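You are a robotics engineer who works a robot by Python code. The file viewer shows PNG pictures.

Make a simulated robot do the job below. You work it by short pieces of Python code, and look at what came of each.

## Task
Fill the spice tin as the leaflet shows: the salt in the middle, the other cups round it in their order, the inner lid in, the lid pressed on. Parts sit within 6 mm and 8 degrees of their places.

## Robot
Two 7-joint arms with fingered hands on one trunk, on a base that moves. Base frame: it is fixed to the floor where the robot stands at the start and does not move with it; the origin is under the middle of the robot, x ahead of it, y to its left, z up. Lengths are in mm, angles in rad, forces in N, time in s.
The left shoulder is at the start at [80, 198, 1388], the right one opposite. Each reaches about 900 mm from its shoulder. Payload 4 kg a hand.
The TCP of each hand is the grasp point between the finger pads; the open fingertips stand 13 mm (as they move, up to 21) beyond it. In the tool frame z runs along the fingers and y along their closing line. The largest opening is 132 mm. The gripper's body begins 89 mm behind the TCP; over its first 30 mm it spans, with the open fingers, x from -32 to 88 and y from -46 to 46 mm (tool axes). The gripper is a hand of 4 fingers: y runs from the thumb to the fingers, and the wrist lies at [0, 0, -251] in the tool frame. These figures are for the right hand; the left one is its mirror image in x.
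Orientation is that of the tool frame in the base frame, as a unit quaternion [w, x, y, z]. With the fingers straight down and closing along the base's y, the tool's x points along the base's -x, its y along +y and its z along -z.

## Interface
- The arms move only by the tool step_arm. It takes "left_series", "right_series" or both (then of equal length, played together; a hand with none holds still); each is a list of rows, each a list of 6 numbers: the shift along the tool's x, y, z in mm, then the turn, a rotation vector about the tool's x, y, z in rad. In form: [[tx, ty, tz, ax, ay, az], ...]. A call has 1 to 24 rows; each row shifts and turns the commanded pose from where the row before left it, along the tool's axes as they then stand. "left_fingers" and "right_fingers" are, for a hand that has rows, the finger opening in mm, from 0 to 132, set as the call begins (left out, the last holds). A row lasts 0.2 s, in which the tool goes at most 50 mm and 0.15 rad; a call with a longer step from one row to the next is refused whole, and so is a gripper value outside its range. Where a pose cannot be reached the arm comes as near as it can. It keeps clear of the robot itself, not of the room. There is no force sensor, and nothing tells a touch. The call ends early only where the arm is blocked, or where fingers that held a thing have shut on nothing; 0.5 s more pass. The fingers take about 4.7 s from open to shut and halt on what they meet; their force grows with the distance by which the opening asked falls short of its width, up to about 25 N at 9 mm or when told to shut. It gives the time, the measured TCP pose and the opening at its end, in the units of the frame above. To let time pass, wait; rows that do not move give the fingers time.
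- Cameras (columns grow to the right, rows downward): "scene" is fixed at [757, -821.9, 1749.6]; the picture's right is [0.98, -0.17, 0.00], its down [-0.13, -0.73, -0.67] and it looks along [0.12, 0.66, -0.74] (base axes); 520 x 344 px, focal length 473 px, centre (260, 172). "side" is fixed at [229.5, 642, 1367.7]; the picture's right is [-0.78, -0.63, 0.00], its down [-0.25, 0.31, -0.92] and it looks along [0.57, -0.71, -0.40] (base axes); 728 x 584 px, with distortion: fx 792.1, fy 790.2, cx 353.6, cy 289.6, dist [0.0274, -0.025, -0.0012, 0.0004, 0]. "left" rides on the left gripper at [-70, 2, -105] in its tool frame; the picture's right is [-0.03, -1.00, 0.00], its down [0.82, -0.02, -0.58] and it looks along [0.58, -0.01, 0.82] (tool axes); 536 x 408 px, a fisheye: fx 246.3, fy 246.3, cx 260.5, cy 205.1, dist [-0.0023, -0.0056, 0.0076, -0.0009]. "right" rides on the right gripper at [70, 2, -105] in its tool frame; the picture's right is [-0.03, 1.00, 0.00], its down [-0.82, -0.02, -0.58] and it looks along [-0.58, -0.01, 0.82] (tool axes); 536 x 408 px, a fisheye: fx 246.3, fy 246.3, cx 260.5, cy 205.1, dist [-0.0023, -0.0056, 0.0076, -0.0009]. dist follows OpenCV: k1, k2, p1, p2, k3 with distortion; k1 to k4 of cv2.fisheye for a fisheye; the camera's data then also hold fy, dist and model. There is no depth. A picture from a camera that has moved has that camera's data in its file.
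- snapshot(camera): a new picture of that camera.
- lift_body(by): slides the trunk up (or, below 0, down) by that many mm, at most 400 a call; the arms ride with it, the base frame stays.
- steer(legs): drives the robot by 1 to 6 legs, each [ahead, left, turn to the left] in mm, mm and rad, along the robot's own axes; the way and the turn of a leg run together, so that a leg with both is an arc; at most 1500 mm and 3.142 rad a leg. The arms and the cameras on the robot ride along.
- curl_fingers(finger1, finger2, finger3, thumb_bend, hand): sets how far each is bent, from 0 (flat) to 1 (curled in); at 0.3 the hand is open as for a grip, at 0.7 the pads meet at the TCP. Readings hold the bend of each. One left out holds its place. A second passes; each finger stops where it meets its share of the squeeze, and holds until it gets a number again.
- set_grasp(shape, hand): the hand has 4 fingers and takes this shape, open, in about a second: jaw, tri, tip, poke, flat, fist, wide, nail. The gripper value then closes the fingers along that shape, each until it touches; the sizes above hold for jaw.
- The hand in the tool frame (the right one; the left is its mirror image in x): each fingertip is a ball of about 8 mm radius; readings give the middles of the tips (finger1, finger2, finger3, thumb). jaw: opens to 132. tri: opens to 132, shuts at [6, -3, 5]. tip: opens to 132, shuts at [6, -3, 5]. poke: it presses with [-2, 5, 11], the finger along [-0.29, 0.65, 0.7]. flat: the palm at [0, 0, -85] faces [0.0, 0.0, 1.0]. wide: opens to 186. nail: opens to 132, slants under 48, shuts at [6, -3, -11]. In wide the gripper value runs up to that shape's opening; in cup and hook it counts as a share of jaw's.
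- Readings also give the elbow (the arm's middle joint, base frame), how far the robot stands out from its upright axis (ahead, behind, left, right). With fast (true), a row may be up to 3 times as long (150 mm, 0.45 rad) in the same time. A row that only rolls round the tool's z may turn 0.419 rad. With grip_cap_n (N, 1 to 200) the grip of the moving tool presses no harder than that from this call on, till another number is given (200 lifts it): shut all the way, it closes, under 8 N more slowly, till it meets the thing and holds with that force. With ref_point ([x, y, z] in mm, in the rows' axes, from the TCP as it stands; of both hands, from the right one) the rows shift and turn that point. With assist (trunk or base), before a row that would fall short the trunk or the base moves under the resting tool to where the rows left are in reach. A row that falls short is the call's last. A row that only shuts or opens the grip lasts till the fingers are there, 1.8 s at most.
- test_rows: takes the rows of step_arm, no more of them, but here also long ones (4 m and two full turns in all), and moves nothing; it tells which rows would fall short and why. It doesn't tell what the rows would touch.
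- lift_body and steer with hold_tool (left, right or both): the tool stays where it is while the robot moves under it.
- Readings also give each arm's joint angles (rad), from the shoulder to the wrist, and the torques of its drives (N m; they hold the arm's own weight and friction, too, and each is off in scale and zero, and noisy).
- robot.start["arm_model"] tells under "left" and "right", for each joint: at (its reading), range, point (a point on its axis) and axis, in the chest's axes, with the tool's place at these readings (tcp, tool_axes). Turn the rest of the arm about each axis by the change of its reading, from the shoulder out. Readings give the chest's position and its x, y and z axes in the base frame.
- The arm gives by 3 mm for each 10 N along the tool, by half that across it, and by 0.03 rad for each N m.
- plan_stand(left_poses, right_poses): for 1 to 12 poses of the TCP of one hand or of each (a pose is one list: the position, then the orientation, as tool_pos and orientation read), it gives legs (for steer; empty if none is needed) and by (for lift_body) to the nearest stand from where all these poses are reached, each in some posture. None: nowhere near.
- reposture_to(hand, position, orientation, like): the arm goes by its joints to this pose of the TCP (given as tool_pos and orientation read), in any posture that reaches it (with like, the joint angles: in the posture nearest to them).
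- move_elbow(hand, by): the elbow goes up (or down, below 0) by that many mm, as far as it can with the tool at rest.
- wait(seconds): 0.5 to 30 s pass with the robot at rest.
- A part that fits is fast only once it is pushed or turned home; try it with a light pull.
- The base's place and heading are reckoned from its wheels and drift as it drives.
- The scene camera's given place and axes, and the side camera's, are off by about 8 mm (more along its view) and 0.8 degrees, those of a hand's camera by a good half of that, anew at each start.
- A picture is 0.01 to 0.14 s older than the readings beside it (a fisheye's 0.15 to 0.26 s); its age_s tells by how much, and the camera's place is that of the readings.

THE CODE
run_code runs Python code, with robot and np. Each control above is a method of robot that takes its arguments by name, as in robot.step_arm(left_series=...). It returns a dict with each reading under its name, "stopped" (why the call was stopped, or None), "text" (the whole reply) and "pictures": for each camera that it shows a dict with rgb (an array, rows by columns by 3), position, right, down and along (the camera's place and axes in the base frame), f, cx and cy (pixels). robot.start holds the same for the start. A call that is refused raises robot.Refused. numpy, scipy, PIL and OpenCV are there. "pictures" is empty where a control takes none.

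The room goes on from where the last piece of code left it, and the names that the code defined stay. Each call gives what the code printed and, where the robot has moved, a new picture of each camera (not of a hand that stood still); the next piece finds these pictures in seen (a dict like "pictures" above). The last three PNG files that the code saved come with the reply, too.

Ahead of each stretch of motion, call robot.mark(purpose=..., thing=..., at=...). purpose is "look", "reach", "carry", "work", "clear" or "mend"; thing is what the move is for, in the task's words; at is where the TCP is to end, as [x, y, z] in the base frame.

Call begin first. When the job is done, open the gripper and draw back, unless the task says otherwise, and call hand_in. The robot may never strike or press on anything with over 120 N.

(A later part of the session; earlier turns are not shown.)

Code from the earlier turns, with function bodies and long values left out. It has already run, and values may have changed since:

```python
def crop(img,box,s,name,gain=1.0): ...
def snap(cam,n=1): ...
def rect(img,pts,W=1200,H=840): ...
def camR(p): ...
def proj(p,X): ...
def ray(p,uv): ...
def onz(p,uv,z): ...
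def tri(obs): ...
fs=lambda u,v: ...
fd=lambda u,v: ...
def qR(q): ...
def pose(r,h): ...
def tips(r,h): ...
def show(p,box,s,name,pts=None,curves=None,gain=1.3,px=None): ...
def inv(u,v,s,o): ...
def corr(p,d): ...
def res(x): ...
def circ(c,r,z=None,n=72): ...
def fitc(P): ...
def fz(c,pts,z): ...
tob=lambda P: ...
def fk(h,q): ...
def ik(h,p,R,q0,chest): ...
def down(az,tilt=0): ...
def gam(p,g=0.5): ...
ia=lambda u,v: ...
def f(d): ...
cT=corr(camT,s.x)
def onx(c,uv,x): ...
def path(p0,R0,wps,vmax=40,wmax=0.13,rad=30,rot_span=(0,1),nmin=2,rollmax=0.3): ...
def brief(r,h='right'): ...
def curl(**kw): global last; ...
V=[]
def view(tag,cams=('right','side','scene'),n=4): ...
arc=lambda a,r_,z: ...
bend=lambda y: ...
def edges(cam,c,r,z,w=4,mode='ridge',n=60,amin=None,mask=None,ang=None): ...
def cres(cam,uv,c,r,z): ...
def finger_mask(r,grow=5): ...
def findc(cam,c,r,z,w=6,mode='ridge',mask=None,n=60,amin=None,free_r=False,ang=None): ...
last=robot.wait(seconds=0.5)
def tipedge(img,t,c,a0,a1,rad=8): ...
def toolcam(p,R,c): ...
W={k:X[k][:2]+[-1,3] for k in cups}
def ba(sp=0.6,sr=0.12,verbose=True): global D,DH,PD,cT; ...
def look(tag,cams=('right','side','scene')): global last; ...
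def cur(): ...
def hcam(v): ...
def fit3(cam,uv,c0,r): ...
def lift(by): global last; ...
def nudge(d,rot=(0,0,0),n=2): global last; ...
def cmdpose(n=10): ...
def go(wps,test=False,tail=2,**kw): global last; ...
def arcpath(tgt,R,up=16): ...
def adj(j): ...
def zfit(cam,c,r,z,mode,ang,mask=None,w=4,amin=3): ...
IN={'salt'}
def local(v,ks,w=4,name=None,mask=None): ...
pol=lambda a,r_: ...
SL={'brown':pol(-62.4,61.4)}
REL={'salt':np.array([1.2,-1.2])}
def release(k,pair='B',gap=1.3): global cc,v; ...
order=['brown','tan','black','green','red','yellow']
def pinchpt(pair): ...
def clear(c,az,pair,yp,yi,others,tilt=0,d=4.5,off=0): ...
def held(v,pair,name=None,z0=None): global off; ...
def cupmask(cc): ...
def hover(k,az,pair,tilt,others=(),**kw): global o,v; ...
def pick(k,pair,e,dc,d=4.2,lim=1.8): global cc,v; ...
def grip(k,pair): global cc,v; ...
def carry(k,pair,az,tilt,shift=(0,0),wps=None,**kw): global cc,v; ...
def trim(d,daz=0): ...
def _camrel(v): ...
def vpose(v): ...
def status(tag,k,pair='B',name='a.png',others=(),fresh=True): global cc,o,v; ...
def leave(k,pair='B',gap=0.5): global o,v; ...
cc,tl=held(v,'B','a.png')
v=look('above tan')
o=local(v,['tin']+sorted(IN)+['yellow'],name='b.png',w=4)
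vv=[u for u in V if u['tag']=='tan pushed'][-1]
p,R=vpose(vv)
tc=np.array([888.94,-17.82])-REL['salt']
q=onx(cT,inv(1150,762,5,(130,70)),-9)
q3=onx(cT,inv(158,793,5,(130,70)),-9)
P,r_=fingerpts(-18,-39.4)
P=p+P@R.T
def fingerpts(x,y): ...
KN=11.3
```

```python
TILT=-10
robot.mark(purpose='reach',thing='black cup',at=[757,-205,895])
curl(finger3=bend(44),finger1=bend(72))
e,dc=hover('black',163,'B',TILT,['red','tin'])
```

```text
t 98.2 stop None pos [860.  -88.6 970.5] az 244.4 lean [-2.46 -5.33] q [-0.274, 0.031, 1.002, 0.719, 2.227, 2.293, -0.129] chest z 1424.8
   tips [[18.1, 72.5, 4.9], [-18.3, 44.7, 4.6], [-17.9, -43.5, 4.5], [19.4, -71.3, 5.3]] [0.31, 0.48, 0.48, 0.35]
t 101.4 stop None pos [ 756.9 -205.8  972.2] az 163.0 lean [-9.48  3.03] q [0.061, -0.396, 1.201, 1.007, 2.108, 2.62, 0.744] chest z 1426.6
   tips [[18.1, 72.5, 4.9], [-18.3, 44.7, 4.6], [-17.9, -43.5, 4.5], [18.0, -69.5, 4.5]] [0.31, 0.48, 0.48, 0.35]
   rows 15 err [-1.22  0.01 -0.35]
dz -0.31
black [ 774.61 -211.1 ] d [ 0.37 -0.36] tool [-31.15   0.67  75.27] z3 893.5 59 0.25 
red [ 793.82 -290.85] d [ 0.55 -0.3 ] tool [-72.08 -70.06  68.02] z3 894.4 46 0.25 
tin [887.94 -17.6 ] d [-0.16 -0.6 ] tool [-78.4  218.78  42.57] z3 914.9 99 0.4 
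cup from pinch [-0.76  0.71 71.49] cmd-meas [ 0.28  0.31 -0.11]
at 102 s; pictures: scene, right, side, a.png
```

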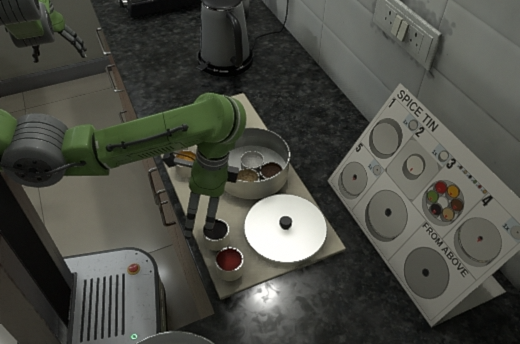

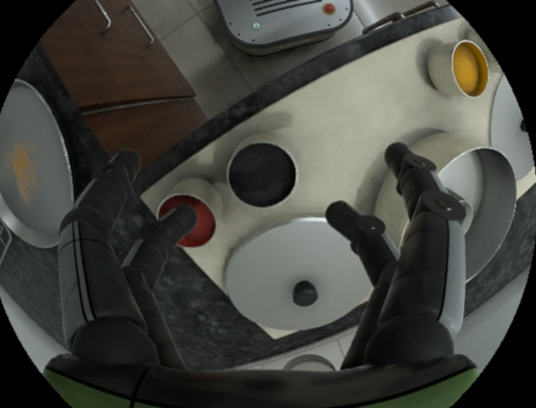

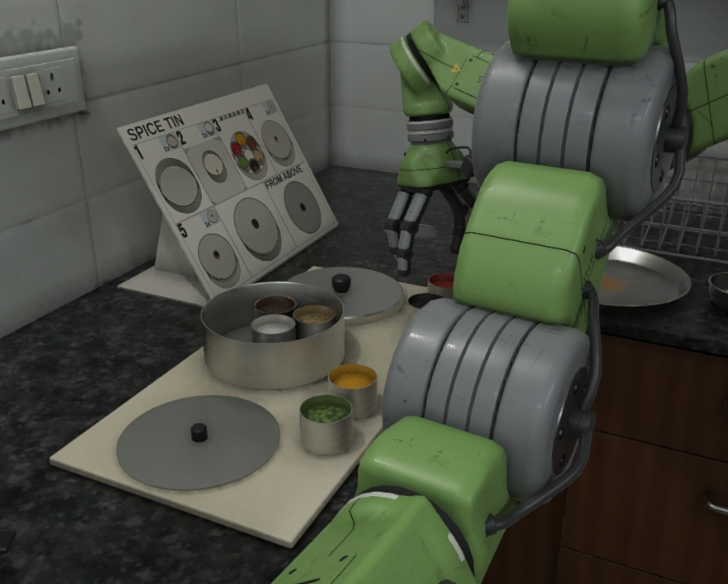

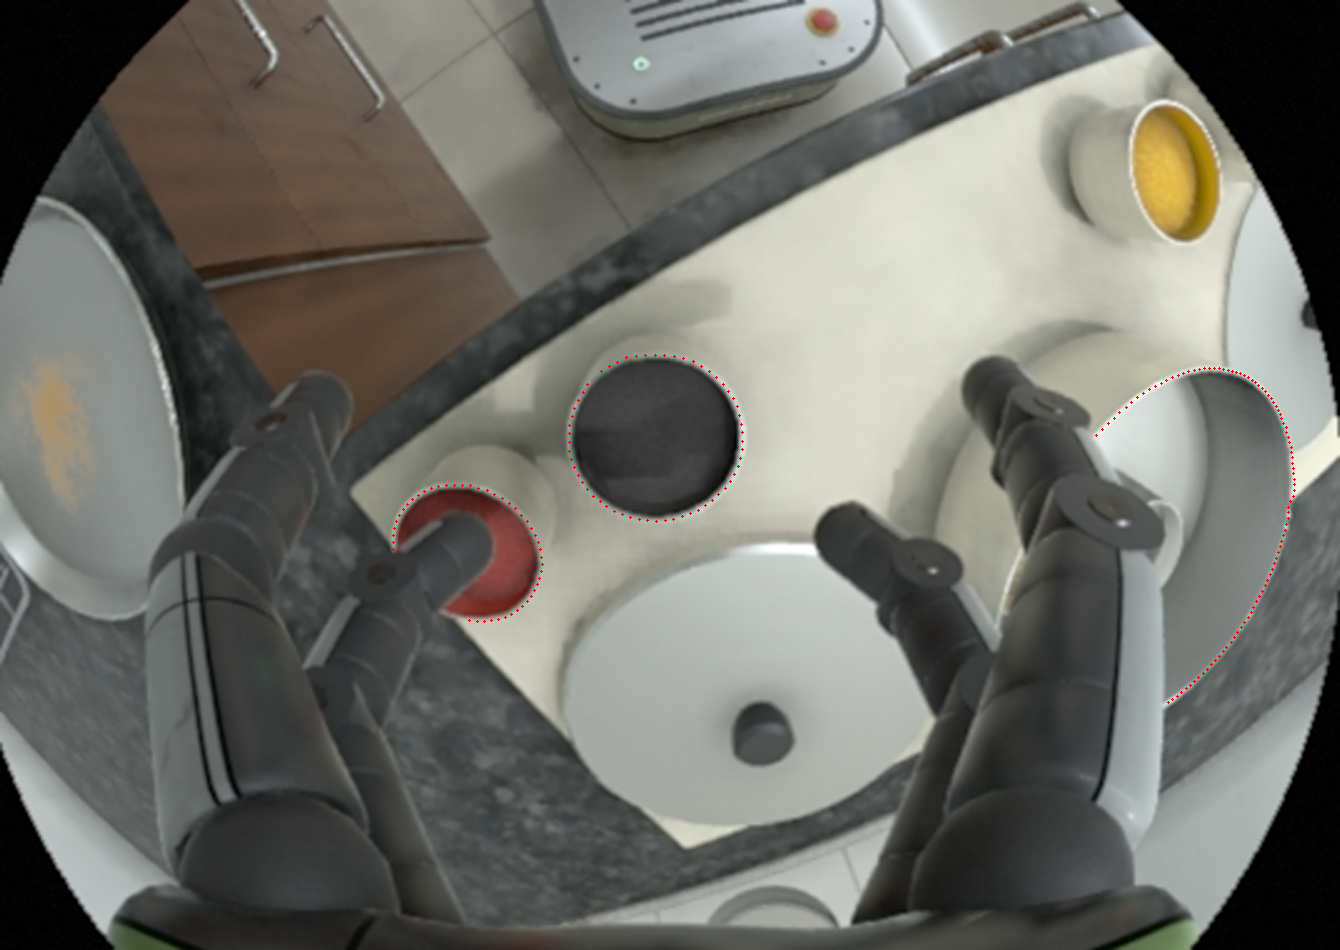

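```python
pick('black','B',e,dc,d=4.5,lim=2.2)
da=-9.5-1.55*off[0]; print('da',da)
e,dc,h=carry('black','B',13.1+178.3+da,TILT)
def gaps(pair='B',yp=(33.6,37.5)):
    p,R=cur(); t=o['tin']['c']; c=(p+R@cc)[:2]-t; pin=(p+R@pinchpt(pair))[:2]-t; az=np.degrees(np.arctan2(R[1,0],R[0,0])); tl=-np.degrees(np.arcsin(R[2,0]))
    print('finger gaps (pinch-cups, pinch-wall, spare-cups, spare-wall)',[clear(pin+cc[1]*R[:2,1],az,pair,y,70,[REL[j] for j in IN]+[W[j]-W['tin'] for j in order if j not in IN and np.linalg.norm(W[j]-W['tin']-c)>0 and j!=CURK],tl,d=-off[2]+0.5) for y in yp])
CURK='black'; gaps()
```

```text
t 103.7 stop None pos [ 756.6 -205.9  897.1] az 163.1 lean [-9.5   2.91] q [0.059, -0.396, 1.201, 1.007, 2.112, 2.615, 0.747] chest z 1352.0
   tips [[18.1, 72.5, 4.9], [-18.3, 44.7, 4.6], [-17.9, -43.5, 4.5], [18.0, -69.5, 4.5]] [0.31, 0.48, 0.48, 0.35]
   lifted [ -0.9   1.  -75.1] in 1.8 [-758.0, 82.0]
rim centre from the pinch (level x,y,down) [-1.2   1.04 -4.26] tilt [-0.01  0.32] sd 0.13 52
t 106.0 stop None pos [ 759.2 -205.6  897.9] az 163.1 lean [-9.39  2.89] q [0.058, -0.391, 1.196, 1.007, 2.114, 2.611, 0.752] chest z 1352.1
   tips [[18.1, 72.5, 4.9], [-17.7, 33.7, 6.1], [-18.9, -33.8, 5.7], [19.5, -72.1, 5.0]] [0.31, 0.54, 0.54, 0.35]
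rim centre from the pinch (level x,y,down) [-1.03  0.15 -4.2 ] tilt [0.26 0.26] sd 0.13 49
da -7.90036169380004
t 107.5 stop None pos [ 756.1 -205.8  970.7] az 163.1 lean [-9.61  2.92] q [0.058, -0.396, 1.203, 1.002, 2.117, 2.609, 0.754] chest z 1426.4
   tips [[18.1, 72.5, 4.9], [-17.7, 33.7, 6.1], [-18.9, -33.8, 5.7], [19.5, -72.1, 5.0]] [0.31, 0.54, 0.54, 0.35]
   lifted [-3.1 -0.2 72.8] in 1.5 [-837.0, 3.0]
rim centre from the pinch (level x,y,down) [-1.03  0.   -3.73] tilt [0.31 0.03] sd 0.12 51
t 110.3 stop None pos [811.2 -29.8 971.2] az 183.6 lean [-10.26  -0.78] q [-0.363, 0.044, 0.944, 0.77, 2.213, 2.498, 0.904] chest z 1428.1
   tips [[18.1, 72.5, 4.9], [-17.7, 33.7, 6.1], [-18.9, -33.8, 5.7], [19.5, -72.1, 5.0]] [0.31, 0.54, 0.54, 0.35]
   rows 13 err [-0.23  0.15 -1.12]
rim centre from the pinch (level x,y,down) [-1.    0.01 -3.5 ] tilt [0.17 0.19] sd 0.11 50
salt not found
dz -0.93
tin [887.49 -17.28] d [-0.61 -0.28] tool [-85.06   8.17  40.8 ] z3 916.2 117 0.5 
brown [929.17 -63.27] d [-0.26 -0.45] tool [-126.87  -40.34   54.89] z3 895.8 45 0.13 in tin [ 41.69 -46.  ] R 62.1 a -60.9
tan [867.13 -74.85] d [-0.42 -0.38] tool [-65.2  -47.95  65.96] z3 895.1 15 0.19 in tin [-20.36 -57.58] R 61.1 a -122.6
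top-slot [0.76 0.08] bottom-slot [ 0.64 -0.05] cmd-meas [-0.16  0.17  0.92] above seat 71.7 wall gap 3.6 gaps {'salt': 2.7, 'tan': 1.1}
finger gaps (pinch-cups, pinch-wall, spare-cups, spare-wall) [array([-0.66,  3.91, 30.23,  3.41]), array([-1.57,  1.99, 30.23,  3.41])]
at 111 s; pictures: scene, right, side, a.png
```

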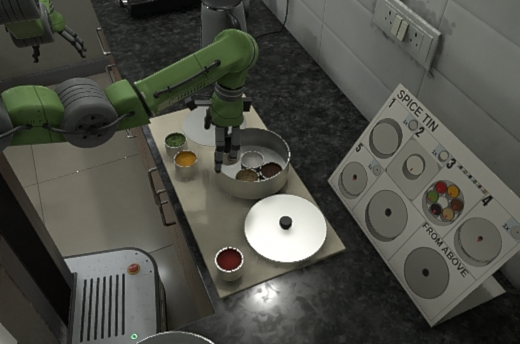

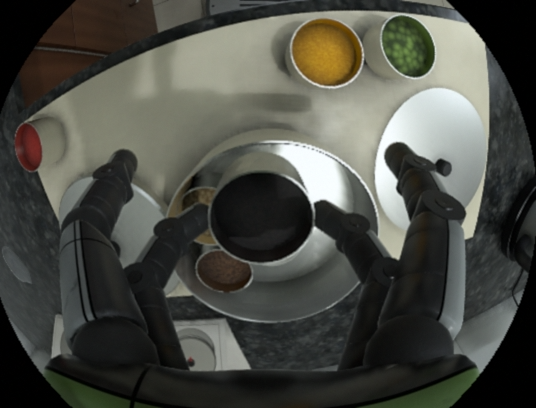

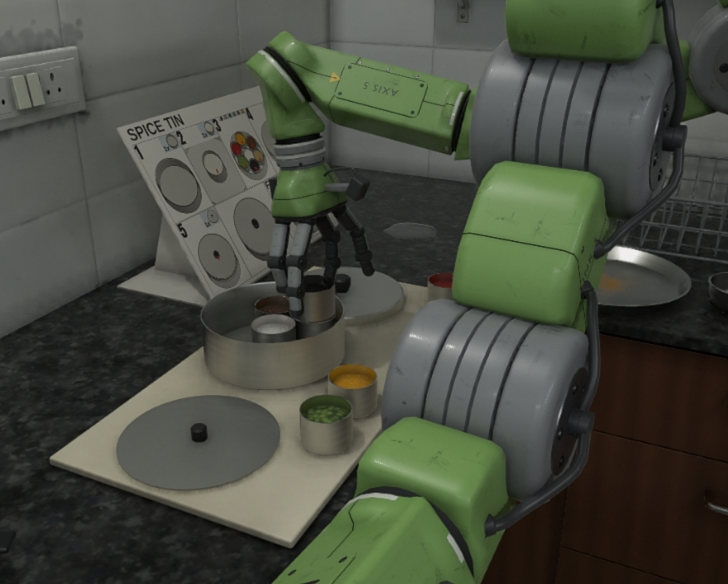

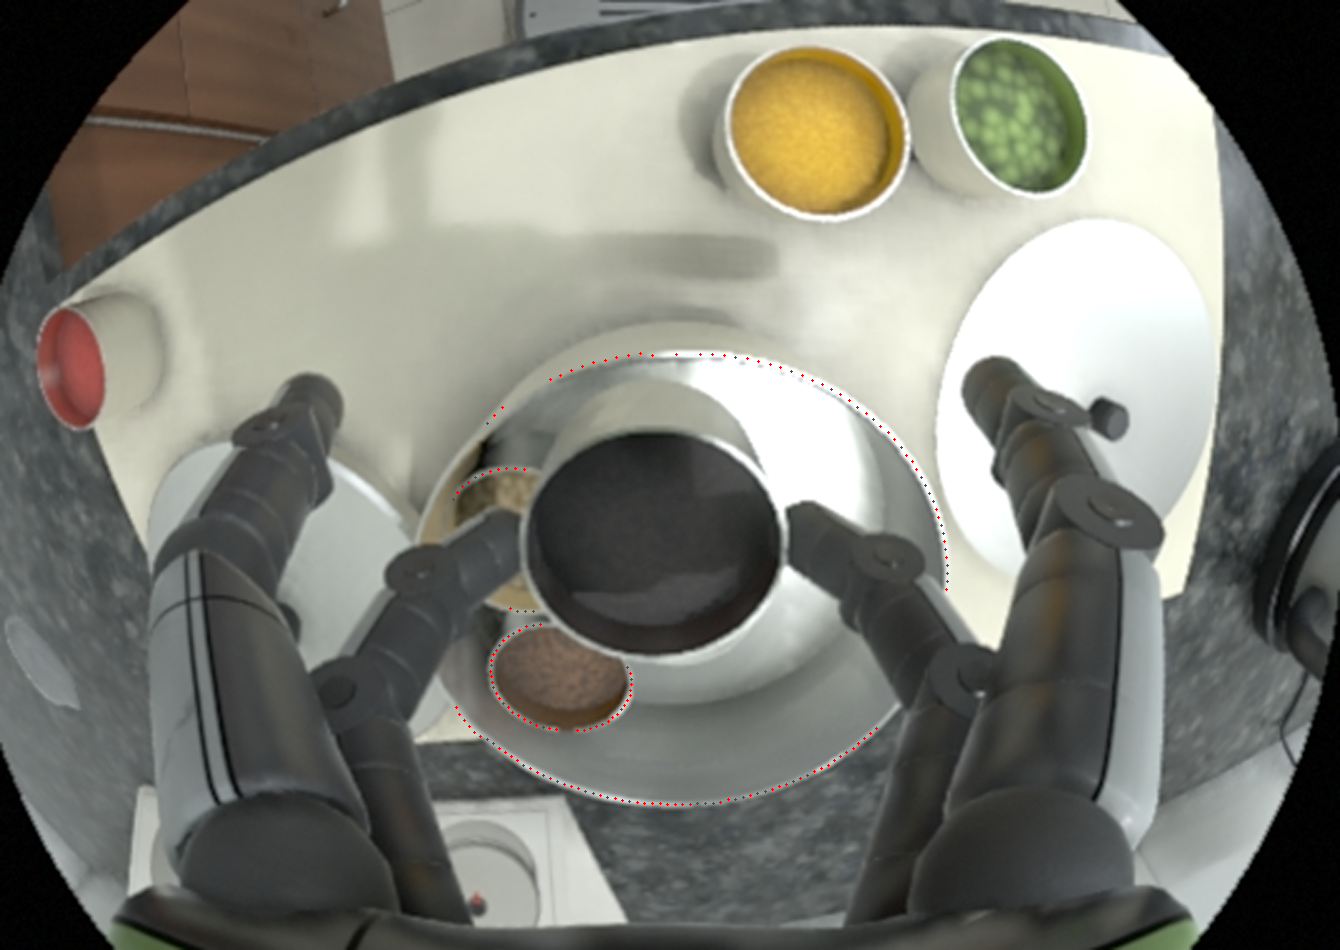

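```python
trim([-0.5,0.8])
lift(-(h+dc[2]-45))
e,dc,h=status('black half down','black'); gaps()
```

```text
t 111.8 stop None pos [811.5 -30.4 971.4] az 183.7 lean [-10.13  -0.78] q [-0.365, 0.038, 0.948, 0.775, 2.211, 2.501, 0.904] chest z 1428.1
   tips [[18.1, 72.5, 4.9], [-17.7, 33.7, 6.1], [-18.9, -33.8, 5.7], [19.5, -72.1, 5.0]] [0.31, 0.54, 0.54, 0.35]
   nudged [ 0.1 -0.5  0.2] of [-0.5  0.8  0. ]
t 112.8 stop None pos [811.8 -30.5 944.2] az 183.7 lean [-10.13  -0.78] q [-0.363, 0.033, 0.962, 0.759, 2.224, 2.487, 0.916] chest z 1400.8
   tips [[18.1, 72.5, 4.9], [-17.7, 33.7, 6.1], [-18.9, -33.8, 5.7], [19.5, -72.1, 5.0]] [0.31, 0.54, 0.54, 0.35]
   lifted [  0.3  -0.1 -27.2] in 1.0 [-809.0, 31.0]
rim centre from the pinch (level x,y,down) [-1.03  0.05 -3.54] tilt [0.36 0.19] sd 0.13 55
dz -0.81
tin [888.45 -16.99] d [0.35 0.01] tool [-81.63   8.09  13.87] z3 916.3 99 0.53 
brown [930.08 -63.21] d [ 0.65 -0.39] tool [-123.42  -40.64   27.81] z3 895.9 60 0.13 in tin [ 41.63 -46.22] R 62.2 a -61.1
salt [889.65 -17.56] d [0.09 0.08] tool [-86.55   7.47  34.46] z3 896.0 33 0.2 in tin [ 1.2  -0.57] R 1.3 a -38.4
tan [868.15 -74.95] d [ 0.6  -0.47] tool [-61.87 -48.44  39.01] z3 895.6 22 0.2 in tin [-20.31 -57.96] R 61.4 a -122.4
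top-slot [-0.54  0.07] bottom-slot [-0.79 -0.07] cmd-meas [-0.48  0.39 -0.2 ] above seat 44.8 wall gap 2.2 gaps {'salt': 4.1, 'tan': 2.0}
finger gaps (pinch-cups, pinch-wall, spare-cups, spare-wall) [array([ 0.53,  3.  , 29.03,  4.44]), array([-0.29,  1.11, 29.03,  4.44])]
at 113 s; pictures: scene, right, left, side, a.png
```

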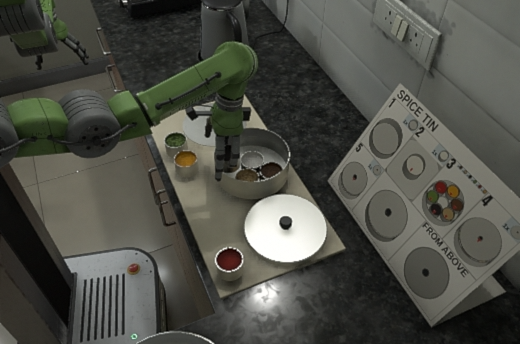

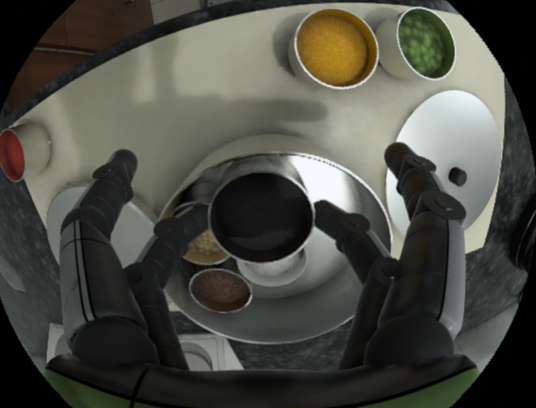

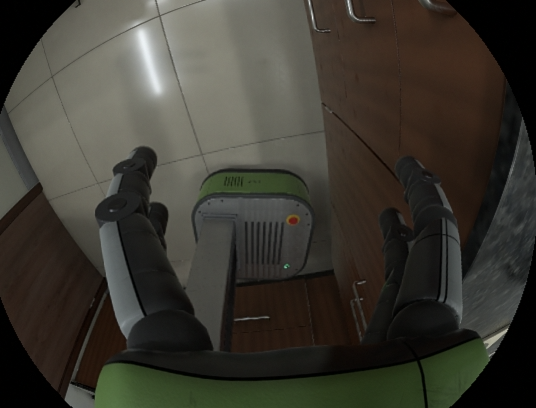

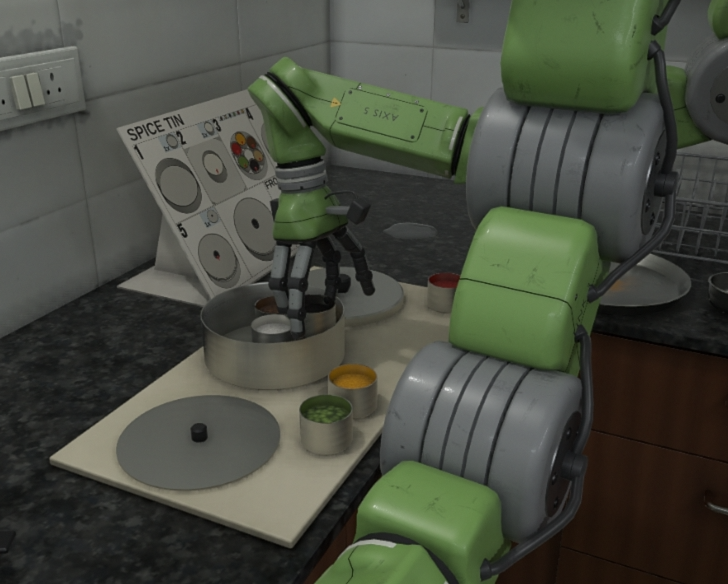

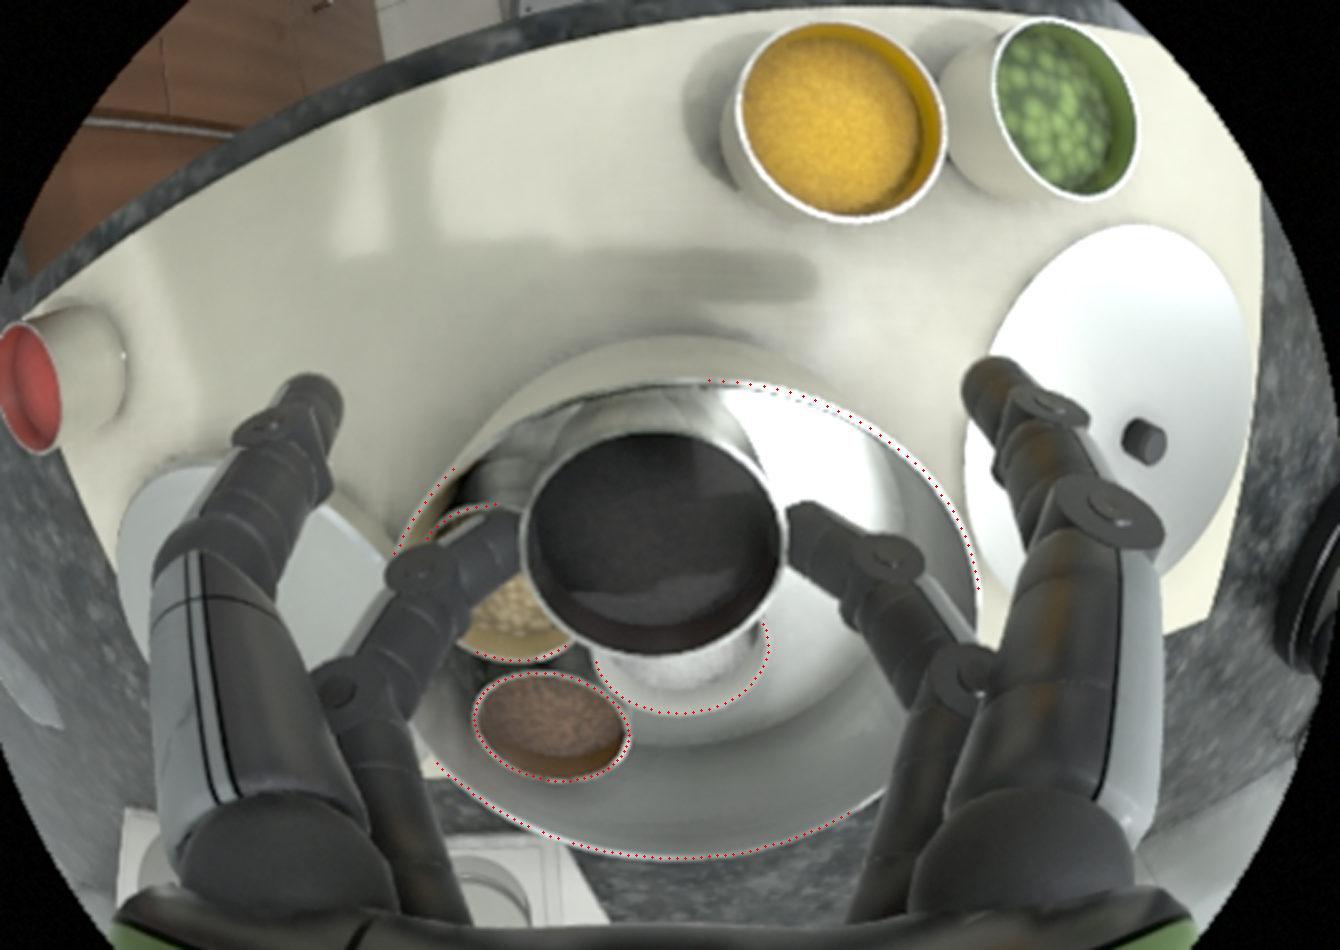

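```python
def status(tag,k,pair='B',name='a.png',others=(),fresh=True):
    global v,cc,o
    v=look(tag) if fresh else view(tag); cc,tl=held(v,pair); o=local(v,['tin']+sorted(IN)+list(others),name=name,mask=cupmask(cc),w=3); p,R=cur(); pc=cmdpose(20)[0]
    if 'tin' not in o or len(o['tin']['uv'])<40: o['tin']={'c':o['salt']['c']-REL['salt'],'z':o['salt']['z']+21.1}; print('tin by the salt',o['tin']['c'])
    top=p+R@cc; bot=top-40*np.r_[np.tan(np.radians(tl)),1]; t=o['tin']['c']
    ang=lambda d:(round(float(np.linalg.norm(d)),1),round(float((np.degrees(np.arctan2(d[1],d[0]))-13.1+180)%360-180),1))
    print({**{j:ang(o[j]['c']-t) for j in IN if j in o},k:ang(top[:2]-t)})
    rel=bot[:2]-t; print('top-slot',top[:2]-t-SL[k],'bottom-slot',rel-SL[k],'cmd-meas',pc-p,'above seat %.1f'%(top[2]-(o['tin']['z']-21.1)),'wall gap %.1f'%(63-np.linalg.norm(rel)),'gaps',{j:round(float(np.linalg.norm(rel-REL[j])-58),1) for j in IN if np.linalg.norm(rel-REL[j])<80})
    return rel-SL[k],pc-p,top[2]-(o['tin']['z']-21.1)
lift(-(h+dc[2]-1.5))
SL['black']=pol(180.3,59.6)
nudge([2.0,-2.2,0],n=3)
e,dc,h=status('black down','black'); gaps()
```

```text
t 114.5 stop None pos [811.2 -30.8 901. ] az 183.7 lean [-10.02  -0.78] q [-0.365, 0.031, 0.962, 0.761, 2.222, 2.489, 0.915] chest z 1358.1
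   tips [[18.1, 72.5, 4.9], [-17.7, 33.7, 6.1], [-18.9, -33.8, 5.7], [19.5, -72.1, 5.0]] [0.31, 0.54, 0.54, 0.35]
   lifted [ -0.8  -0.6 -43.2] in 1.2 [-766.0, 74.0]
t 115.4 stop None pos [813.  -33.6 902.2] az 183.6 lean [-10.26  -0.78] q [-0.356, 0.038, 0.96, 0.756, 2.22, 2.489, 0.906] chest z 1358.1
   tips [[18.1, 72.5, 4.9], [-17.7, 33.7, 6.1], [-18.9, -33.8, 5.7], [19.5, -72.1, 5.0]] [0.31, 0.54, 0.54, 0.35]
   nudged [ 1.8 -2.8  1.2] of [ 2.  -2.2  0. ]
rim centre from the pinch (level x,y,down) [-0.92  0.05 -3.62] tilt [0.44 0.38] sd 0.13 51
dz -0.19
tin [888.13 -18.  ] d [ 0.03 -1.  ] tool [-72.67  11.23 -27.89] z3 918.3 21 0.31 
brown [929.58 -64.2 ] d [ 0.14 -1.38] tool [-114.28  -37.44  -13.78] z3 896.2 60 0.16 in tin [ 41.44 -46.2 ] R 62.1 a -61.2
salt [889.13 -18.77] d [-0.43 -1.13] tool [-77.36  10.45  -7.26] z3 895.4 56 0.3 in tin [ 1.   -0.77] R 1.3 a -50.7
tan [869.85 -76.66] d [ 2.3  -2.19] tool [-54.84 -46.1   -3.04] z3 895.9 26 0.1 in tin [-18.28 -58.66] R 61.4 a -120.4
tin by the salt [887.67 -18.13]
{'salt': (1.6, -36.7), 'tan': (61.2, -120.0), 'brown': (62.3, -60.8), 'black': (59.3, -178.6)}
top-slot [ 0.55 -0.99] bottom-slot [ 0.25 -1.26] cmd-meas [ 0.15  2.13 -1.17] above seat 2.1 wall gap 3.3 gaps {'salt': 2.9, 'tan': -1.6}
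finger gaps (pinch-cups, pinch-wall, spare-cups, spare-wall) [array([-1.94,  2.13, 30.02,  1.46]), array([-2.63,  0.14, 30.02,  1.46])]
at 116 s; pictures: scene, right, left, side, a.png
```

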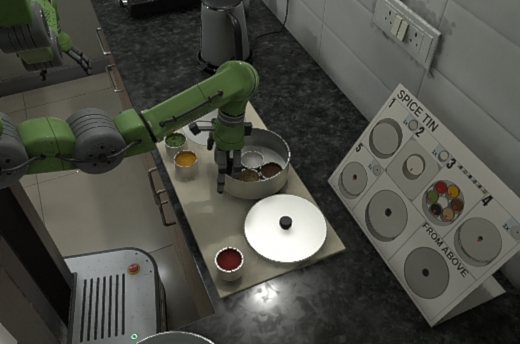

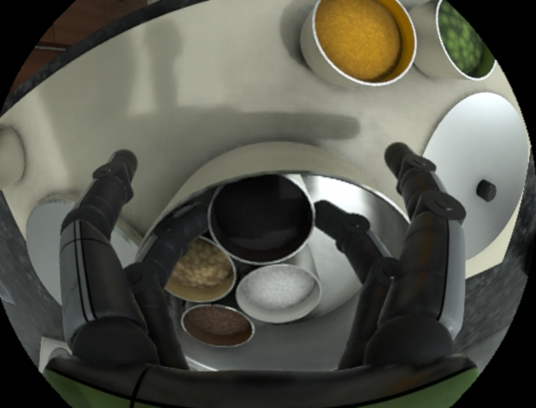

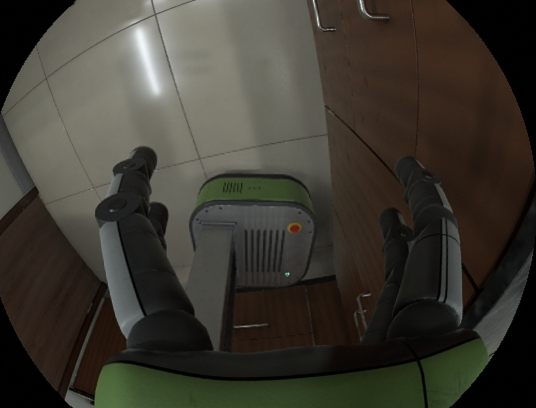

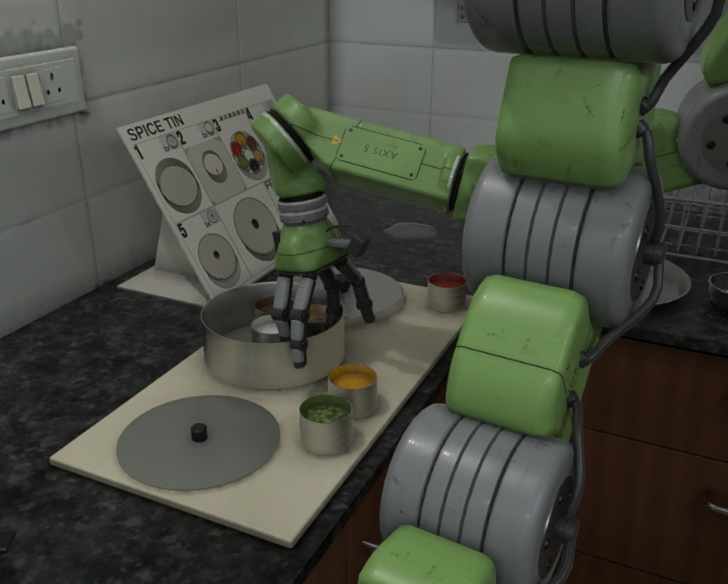

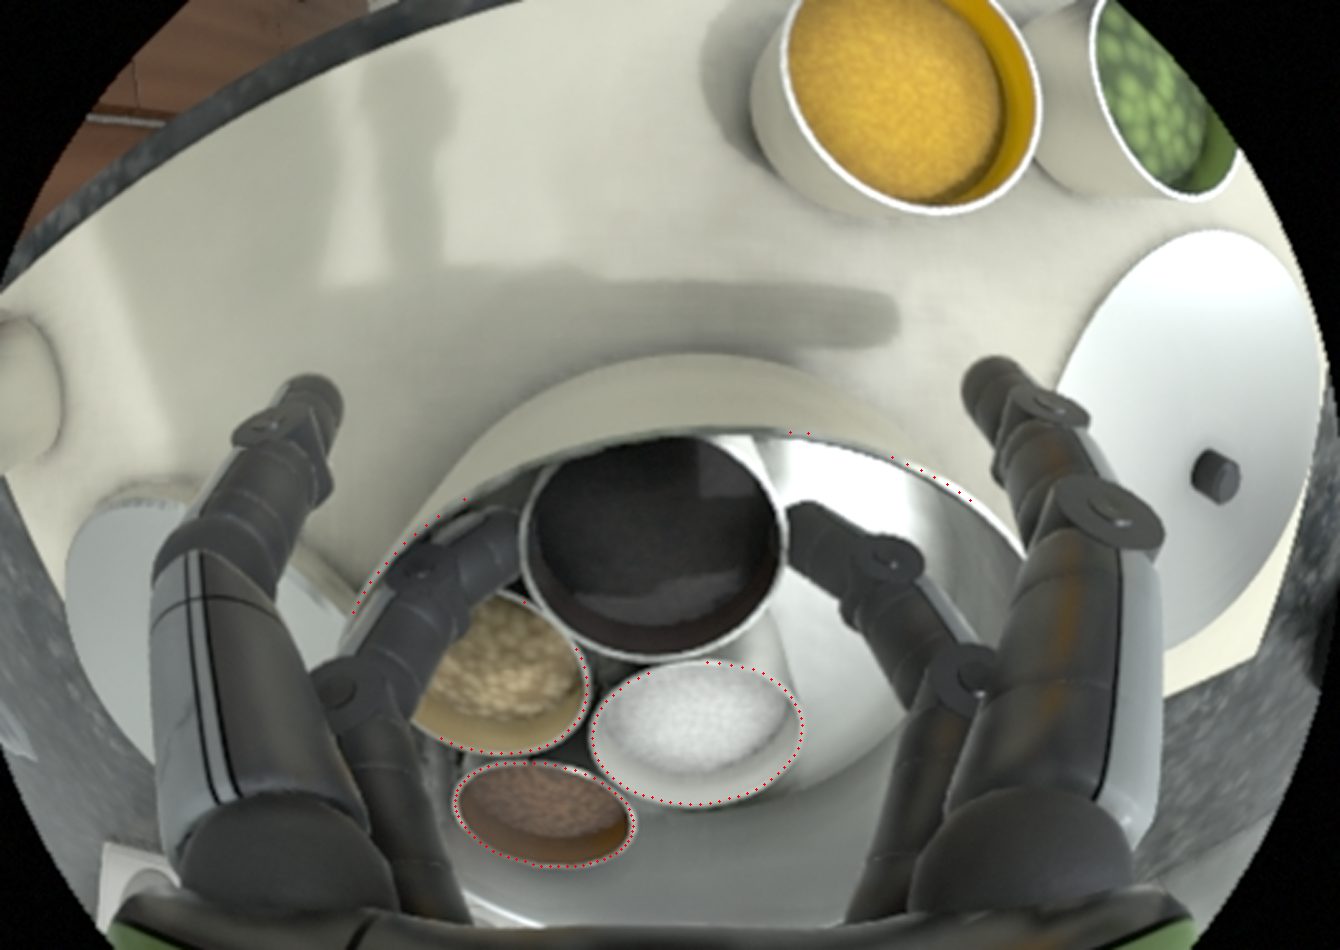

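```python
REL['tan']=o['tan']['c']-o['tin']['c']; W['tan']=W['tin']+REL['tan']
nudge([0,0,-1.3],n=2)
e,dc,h=status('black down 2','black',name=None); gaps()
```

```text
t 116.8 stop None pos [814.  -32.3 900.2] az 183.6 lean [-10.02  -0.77] q [-0.36, 0.045, 0.949, 0.756, 2.225, 2.482, 0.915] chest z 1358.1
   tips [[18.1, 72.5, 4.9], [-17.7, 33.7, 6.1], [-18.9, -33.8, 5.7], [19.5, -72.1, 5.0]] [0.31, 0.54, 0.54, 0.35]
   nudged [ 1.1  1.3 -2. ] of [ 0.   0.  -1.3]
rim centre from the pinch (level x,y,down) [-0.92  0.03 -3.54] tilt [0.05 0.22] sd 0.12 49
dz -1.08
tin [888.69 -17.29] d [ 0.59 -0.29] tool [-71.96   9.82 -29.31] z3 916.9 26 0.23 
brown [930.16 -63.41] d [ 0.72 -0.59] tool [-113.56  -38.8   -15.22] z3 895.4 53 0.19 in tin [ 41.47 -46.12] R 62.0 a -61.1
salt [889.75 -17.98] d [ 0.18 -0.34] tool [-76.73   9.12  -8.69] z3 894.5 58 0.51 in tin [ 1.06 -0.69] R 1.3 a -46.1
tan [871.3  -75.88] d [ 1.02 -0.35] tool [-54.98 -47.48  -4.6 ] z3 894.9 31 0.19 in tin [-17.39 -58.59] R 61.1 a -119.6
tin by the salt [888.28 -17.34]
{'salt': (1.6, -36.7), 'tan': (61.0, -119.3), 'brown': (62.3, -60.8), 'black': (58.7, -179.8)}
top-slot [0.84 0.29] bottom-slot [0.81 0.13] cmd-meas [-0.77  0.04 -0.03] above seat 0.5 wall gap 4.2 gaps {'salt': 2.1, 'tan': 1.7}
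finger gaps (pinch-cups, pinch-wall, spare-cups, spare-wall) [array([ 0.74,  3.32, 30.62,  1.82]), array([-0.02,  1.35, 30.62,  1.82])]
at 117 s; pictures: scene, side
```

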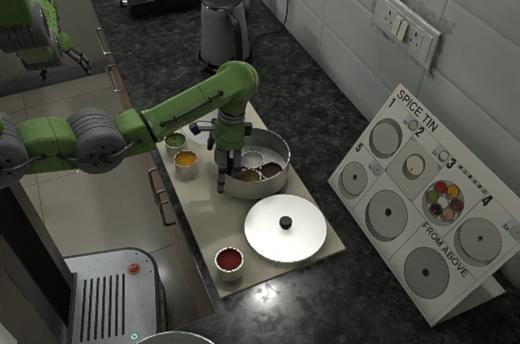

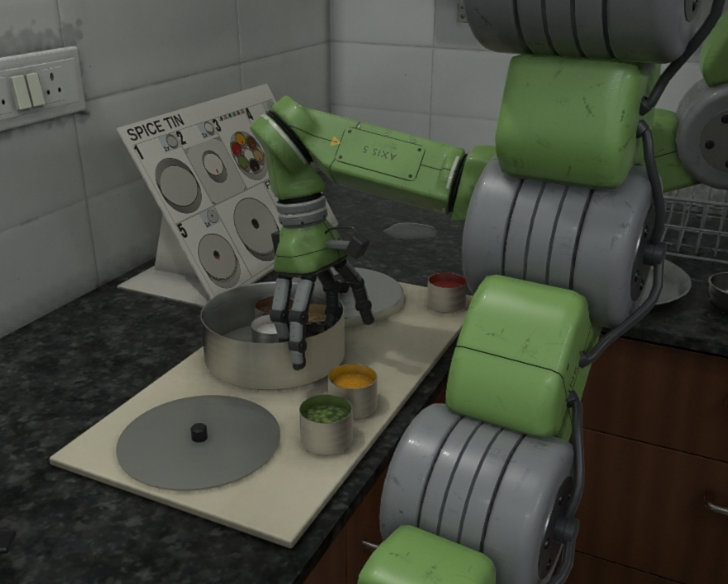

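```python
def release(k,pair,ya,yb):
    global v,cc
    p,R=cur(); robot.mark(purpose='clear',thing=k+' cup',at=(p+[0,0,70]).tolist())
    a,b=bend(ya+cc[1]),bend(yb-cc[1]); t=o['tin']['c']
    curl(**({'finger2':a,'finger3':b} if pair=='B' else {'finger1':a,'thumb_bend':b}))
    v=view(k+' released',cams=('right',)); c2,tl=held(v,pair,'a.png'); print('cup moved',c2-cc)
    REL[k]=(p+R@c2)[:2]-t; W[k]=W['tin']+REL[k]; f=last['right_fingertips']; i,j=(1,2) if pair=='B' else (0,3)
    assert f[i][1]-c2[1]>36.3 and c2[1]-f[j][1]>36.3 and np.linalg.norm(c2-cc)<1.8,'release not clean'
def rise(k):
    global v,o
    IN.add(k); lift(min(72,last['trunk travel left (down, up)'][1]-4))
    v=view('above '+k); o=local(v,['tin']+sorted(IN),name='b.png',w=4)
    for j in IN:
        if j in o and len(o[j]['uv'])>25: REL[j]=o[j]['rel']; W[j]=W['tin']+REL[j]
release('black','B',44,37.3)
rise('black')
```

```text
t 118.5 stop None pos [813.9 -32.2 900.5] az 183.7 lean [-10.13  -0.78] q [-0.36, 0.044, 0.951, 0.757, 2.225, 2.482, 0.915] chest z 1358.1
   tips [[18.1, 72.5, 4.9], [-18.0, 43.5, 6.1], [-17.5, -36.7, 5.7], [18.6, -69.4, 5.2]] [0.31, 0.48, 0.52, 0.35]
rim centre from the pinch (level x,y,down) [-0.93  1.96 -3.37] tilt [0.68 0.26] sd 0.14 50
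cup moved [-0.05  1.93  0.16]
Traceback (most recent call last):
  File "code66", line 16, in <module>
    release('black','B',44,37.3)
    ~~~~~~~^^^^^^^^^^^^^^^^^^^^^
  File "code66", line 9, in release
    assert f[i][1]-c2[1]>36.3 and c2[1]-f[j][1]>36.3 and np.linalg.norm(c2-cc)<1.8,'release not clean'
           ^^^^^^^^^^^^^^^^^^^^^^^^^^^^^^^^^^^^^^^^^^^^^^^^^^^^^^^^^^^^^^^^^^^^^^^
AssertionError: release not clean
at 118 s; pictures: scene, side, a.png
```

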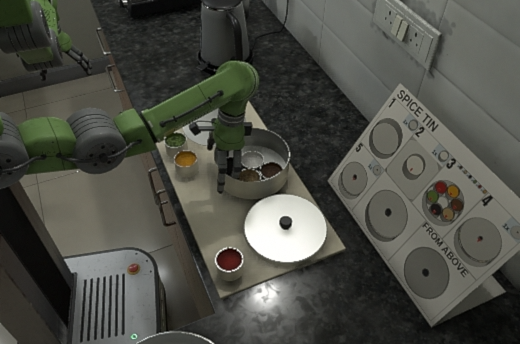

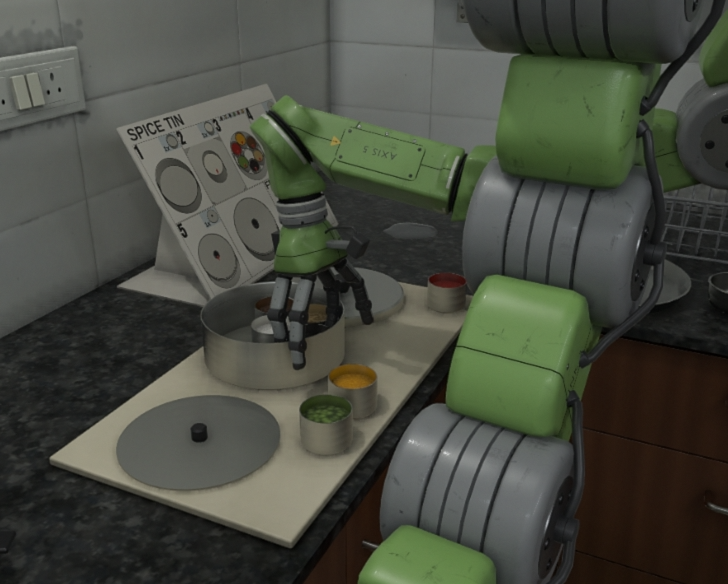

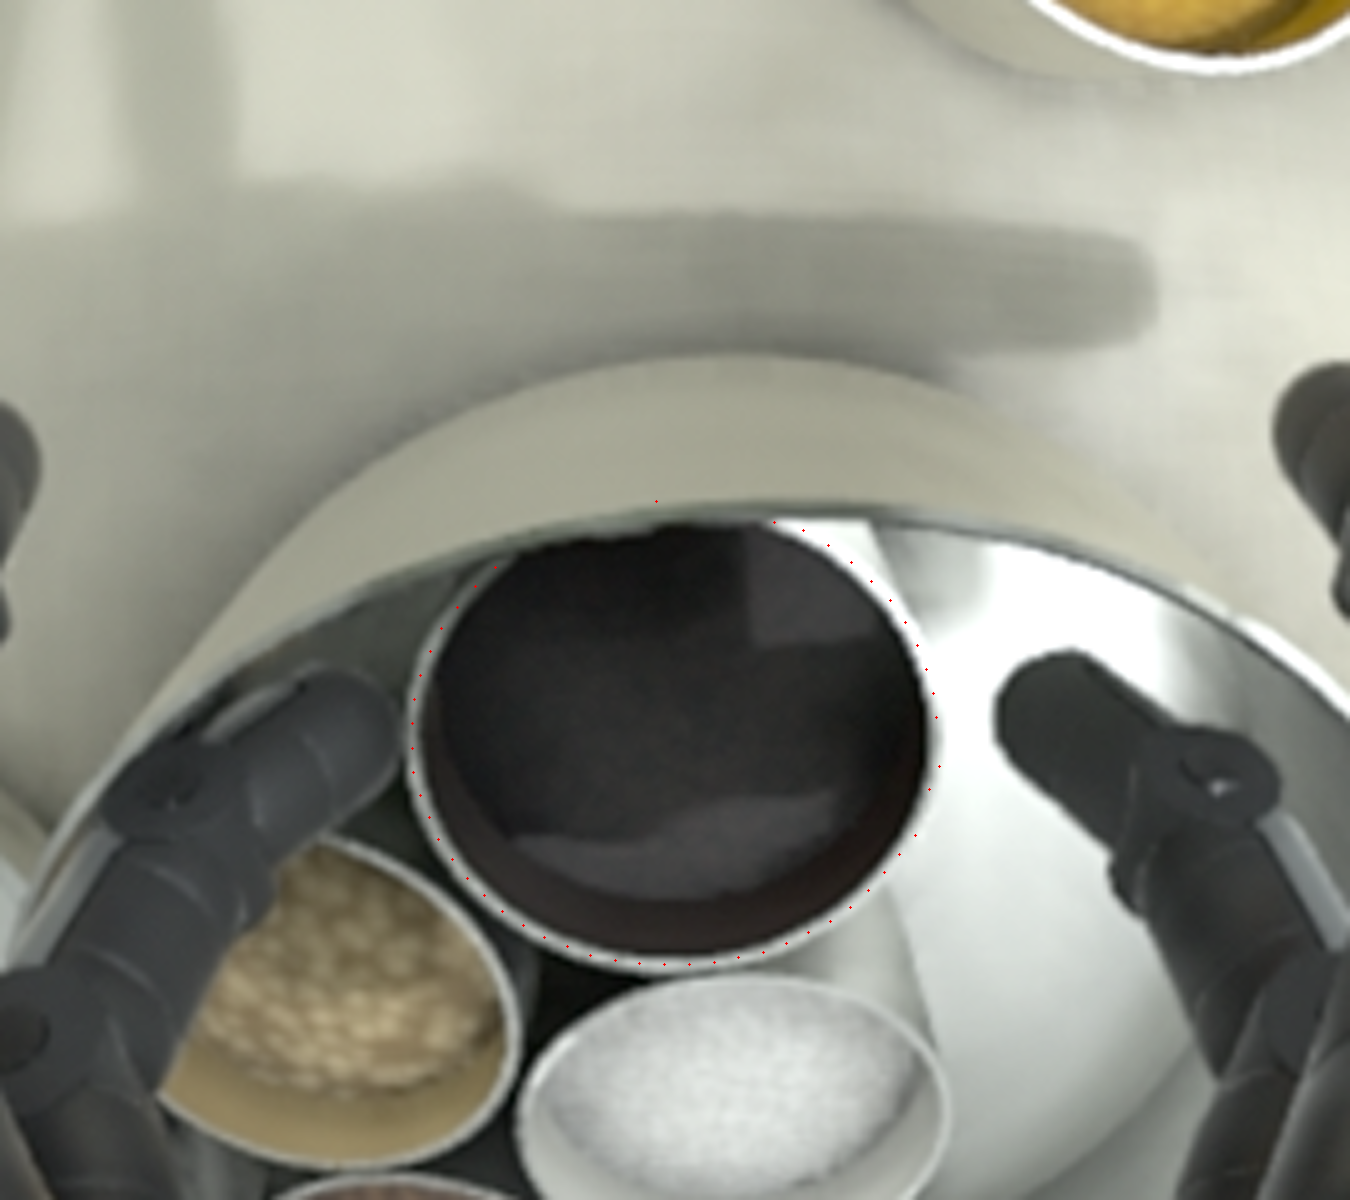

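```python
rise('black')
robot.mark(purpose='reach',thing='green cup',at=[690,99,897])
curl(finger3=bend(44))
e,dc=hover('green',145,'B',TILT,['yellow','tin'])
```

```text
t 119.8 stop None pos [812.6 -32.2 971.2] az 183.7 lean [-10.13  -0.78] q [-0.36, 0.038, 0.97, 0.742, 2.227, 2.478, 0.916] chest z 1426.6
   tips [[18.1, 72.5, 4.9], [-18.3, 44.8, 5.7], [-18.6, -36.9, 4.3], [18.6, -69.4, 5.2]] [0.31, 0.48, 0.52, 0.35]
   lifted [-1.3  0.  70.7] in 1.3 [-836.0, 4.0]
dz 0.28
tin [887.44 -18.08] d [-0.66 -1.08] tool [-83.62   9.63  39.5 ] z3 917.3 128 0.24 
black [830.26 -29.55] d [-0.6  -0.96] tool [-30.51   1.91  70.62] z3 897.3 59 0.36 in tin [-57.19 -11.47] R 58.3 a 178.2
brown [929.15 -64.17] d [-0.29 -1.36] tool [-125.48  -38.95   53.59] z3 897.2 57 0.21 in tin [ 41.7 -46.1] R 62.2 a -61.0
salt [888.86 -18.6 ] d [-0.7  -0.96] tool [-88.75   9.1   60.05] z3 896.5 59 0.24 in tin [ 1.42 -0.52] R 1.5 a -33.2
tan [870.19 -76.63] d [-0.09 -1.1 ] tool [-66.8  -47.62  64.24] z3 896.7 43 0.18 in tin [-17.26 -58.55] R 61.0 a -119.5
t 120.7 stop None pos [812.4 -32.3 971.3] az 183.7 lean [-10.13  -0.78] q [-0.36, 0.038, 0.97, 0.742, 2.227, 2.48, 0.915] chest z 1426.6
   tips [[18.1, 72.5, 4.9], [-18.3, 44.8, 5.7], [-18.4, -44.3, 5.1], [18.6, -69.4, 5.2]] [0.31, 0.48, 0.48, 0.35]
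t 122.9 stop None pos [690.8 101.  973.3] az 145.1 lean [-8.36  5.74] q [-0.71, -0.117, 0.806, 1.225, 2.304, 2.552, 1.937] chest z 1426.6
   tips [[18.1, 72.5, 4.9], [-18.3, 44.8, 5.7], [-18.4, -44.3, 5.1], [18.6, -69.4, 5.2]] [0.31, 0.48, 0.48, 0.35]
   rows 10 err [-0.48  2.36  0.75]
dz 0.69
green [704.3   88.59] d [-0.79 -0.38] tool [-31.88  -0.78  75.57] z3 893.6 60 0.34 
yellow [725.45  16.9 ] d [-0.43  0.02] tool [-89.34 -47.47  65.31] z3 895.5 46 0.36 
tin [886.22 -16.46] d [-1.88  0.54] tool [-233.63   17.16   14.86] z3 917.2 87 0.25 
cup from pinch [-1.21 -0.84 71.91] cmd-meas [-1.17 -0.27  0.91]
at 123 s; pictures: scene, right, left, side, b.png, a.png
```

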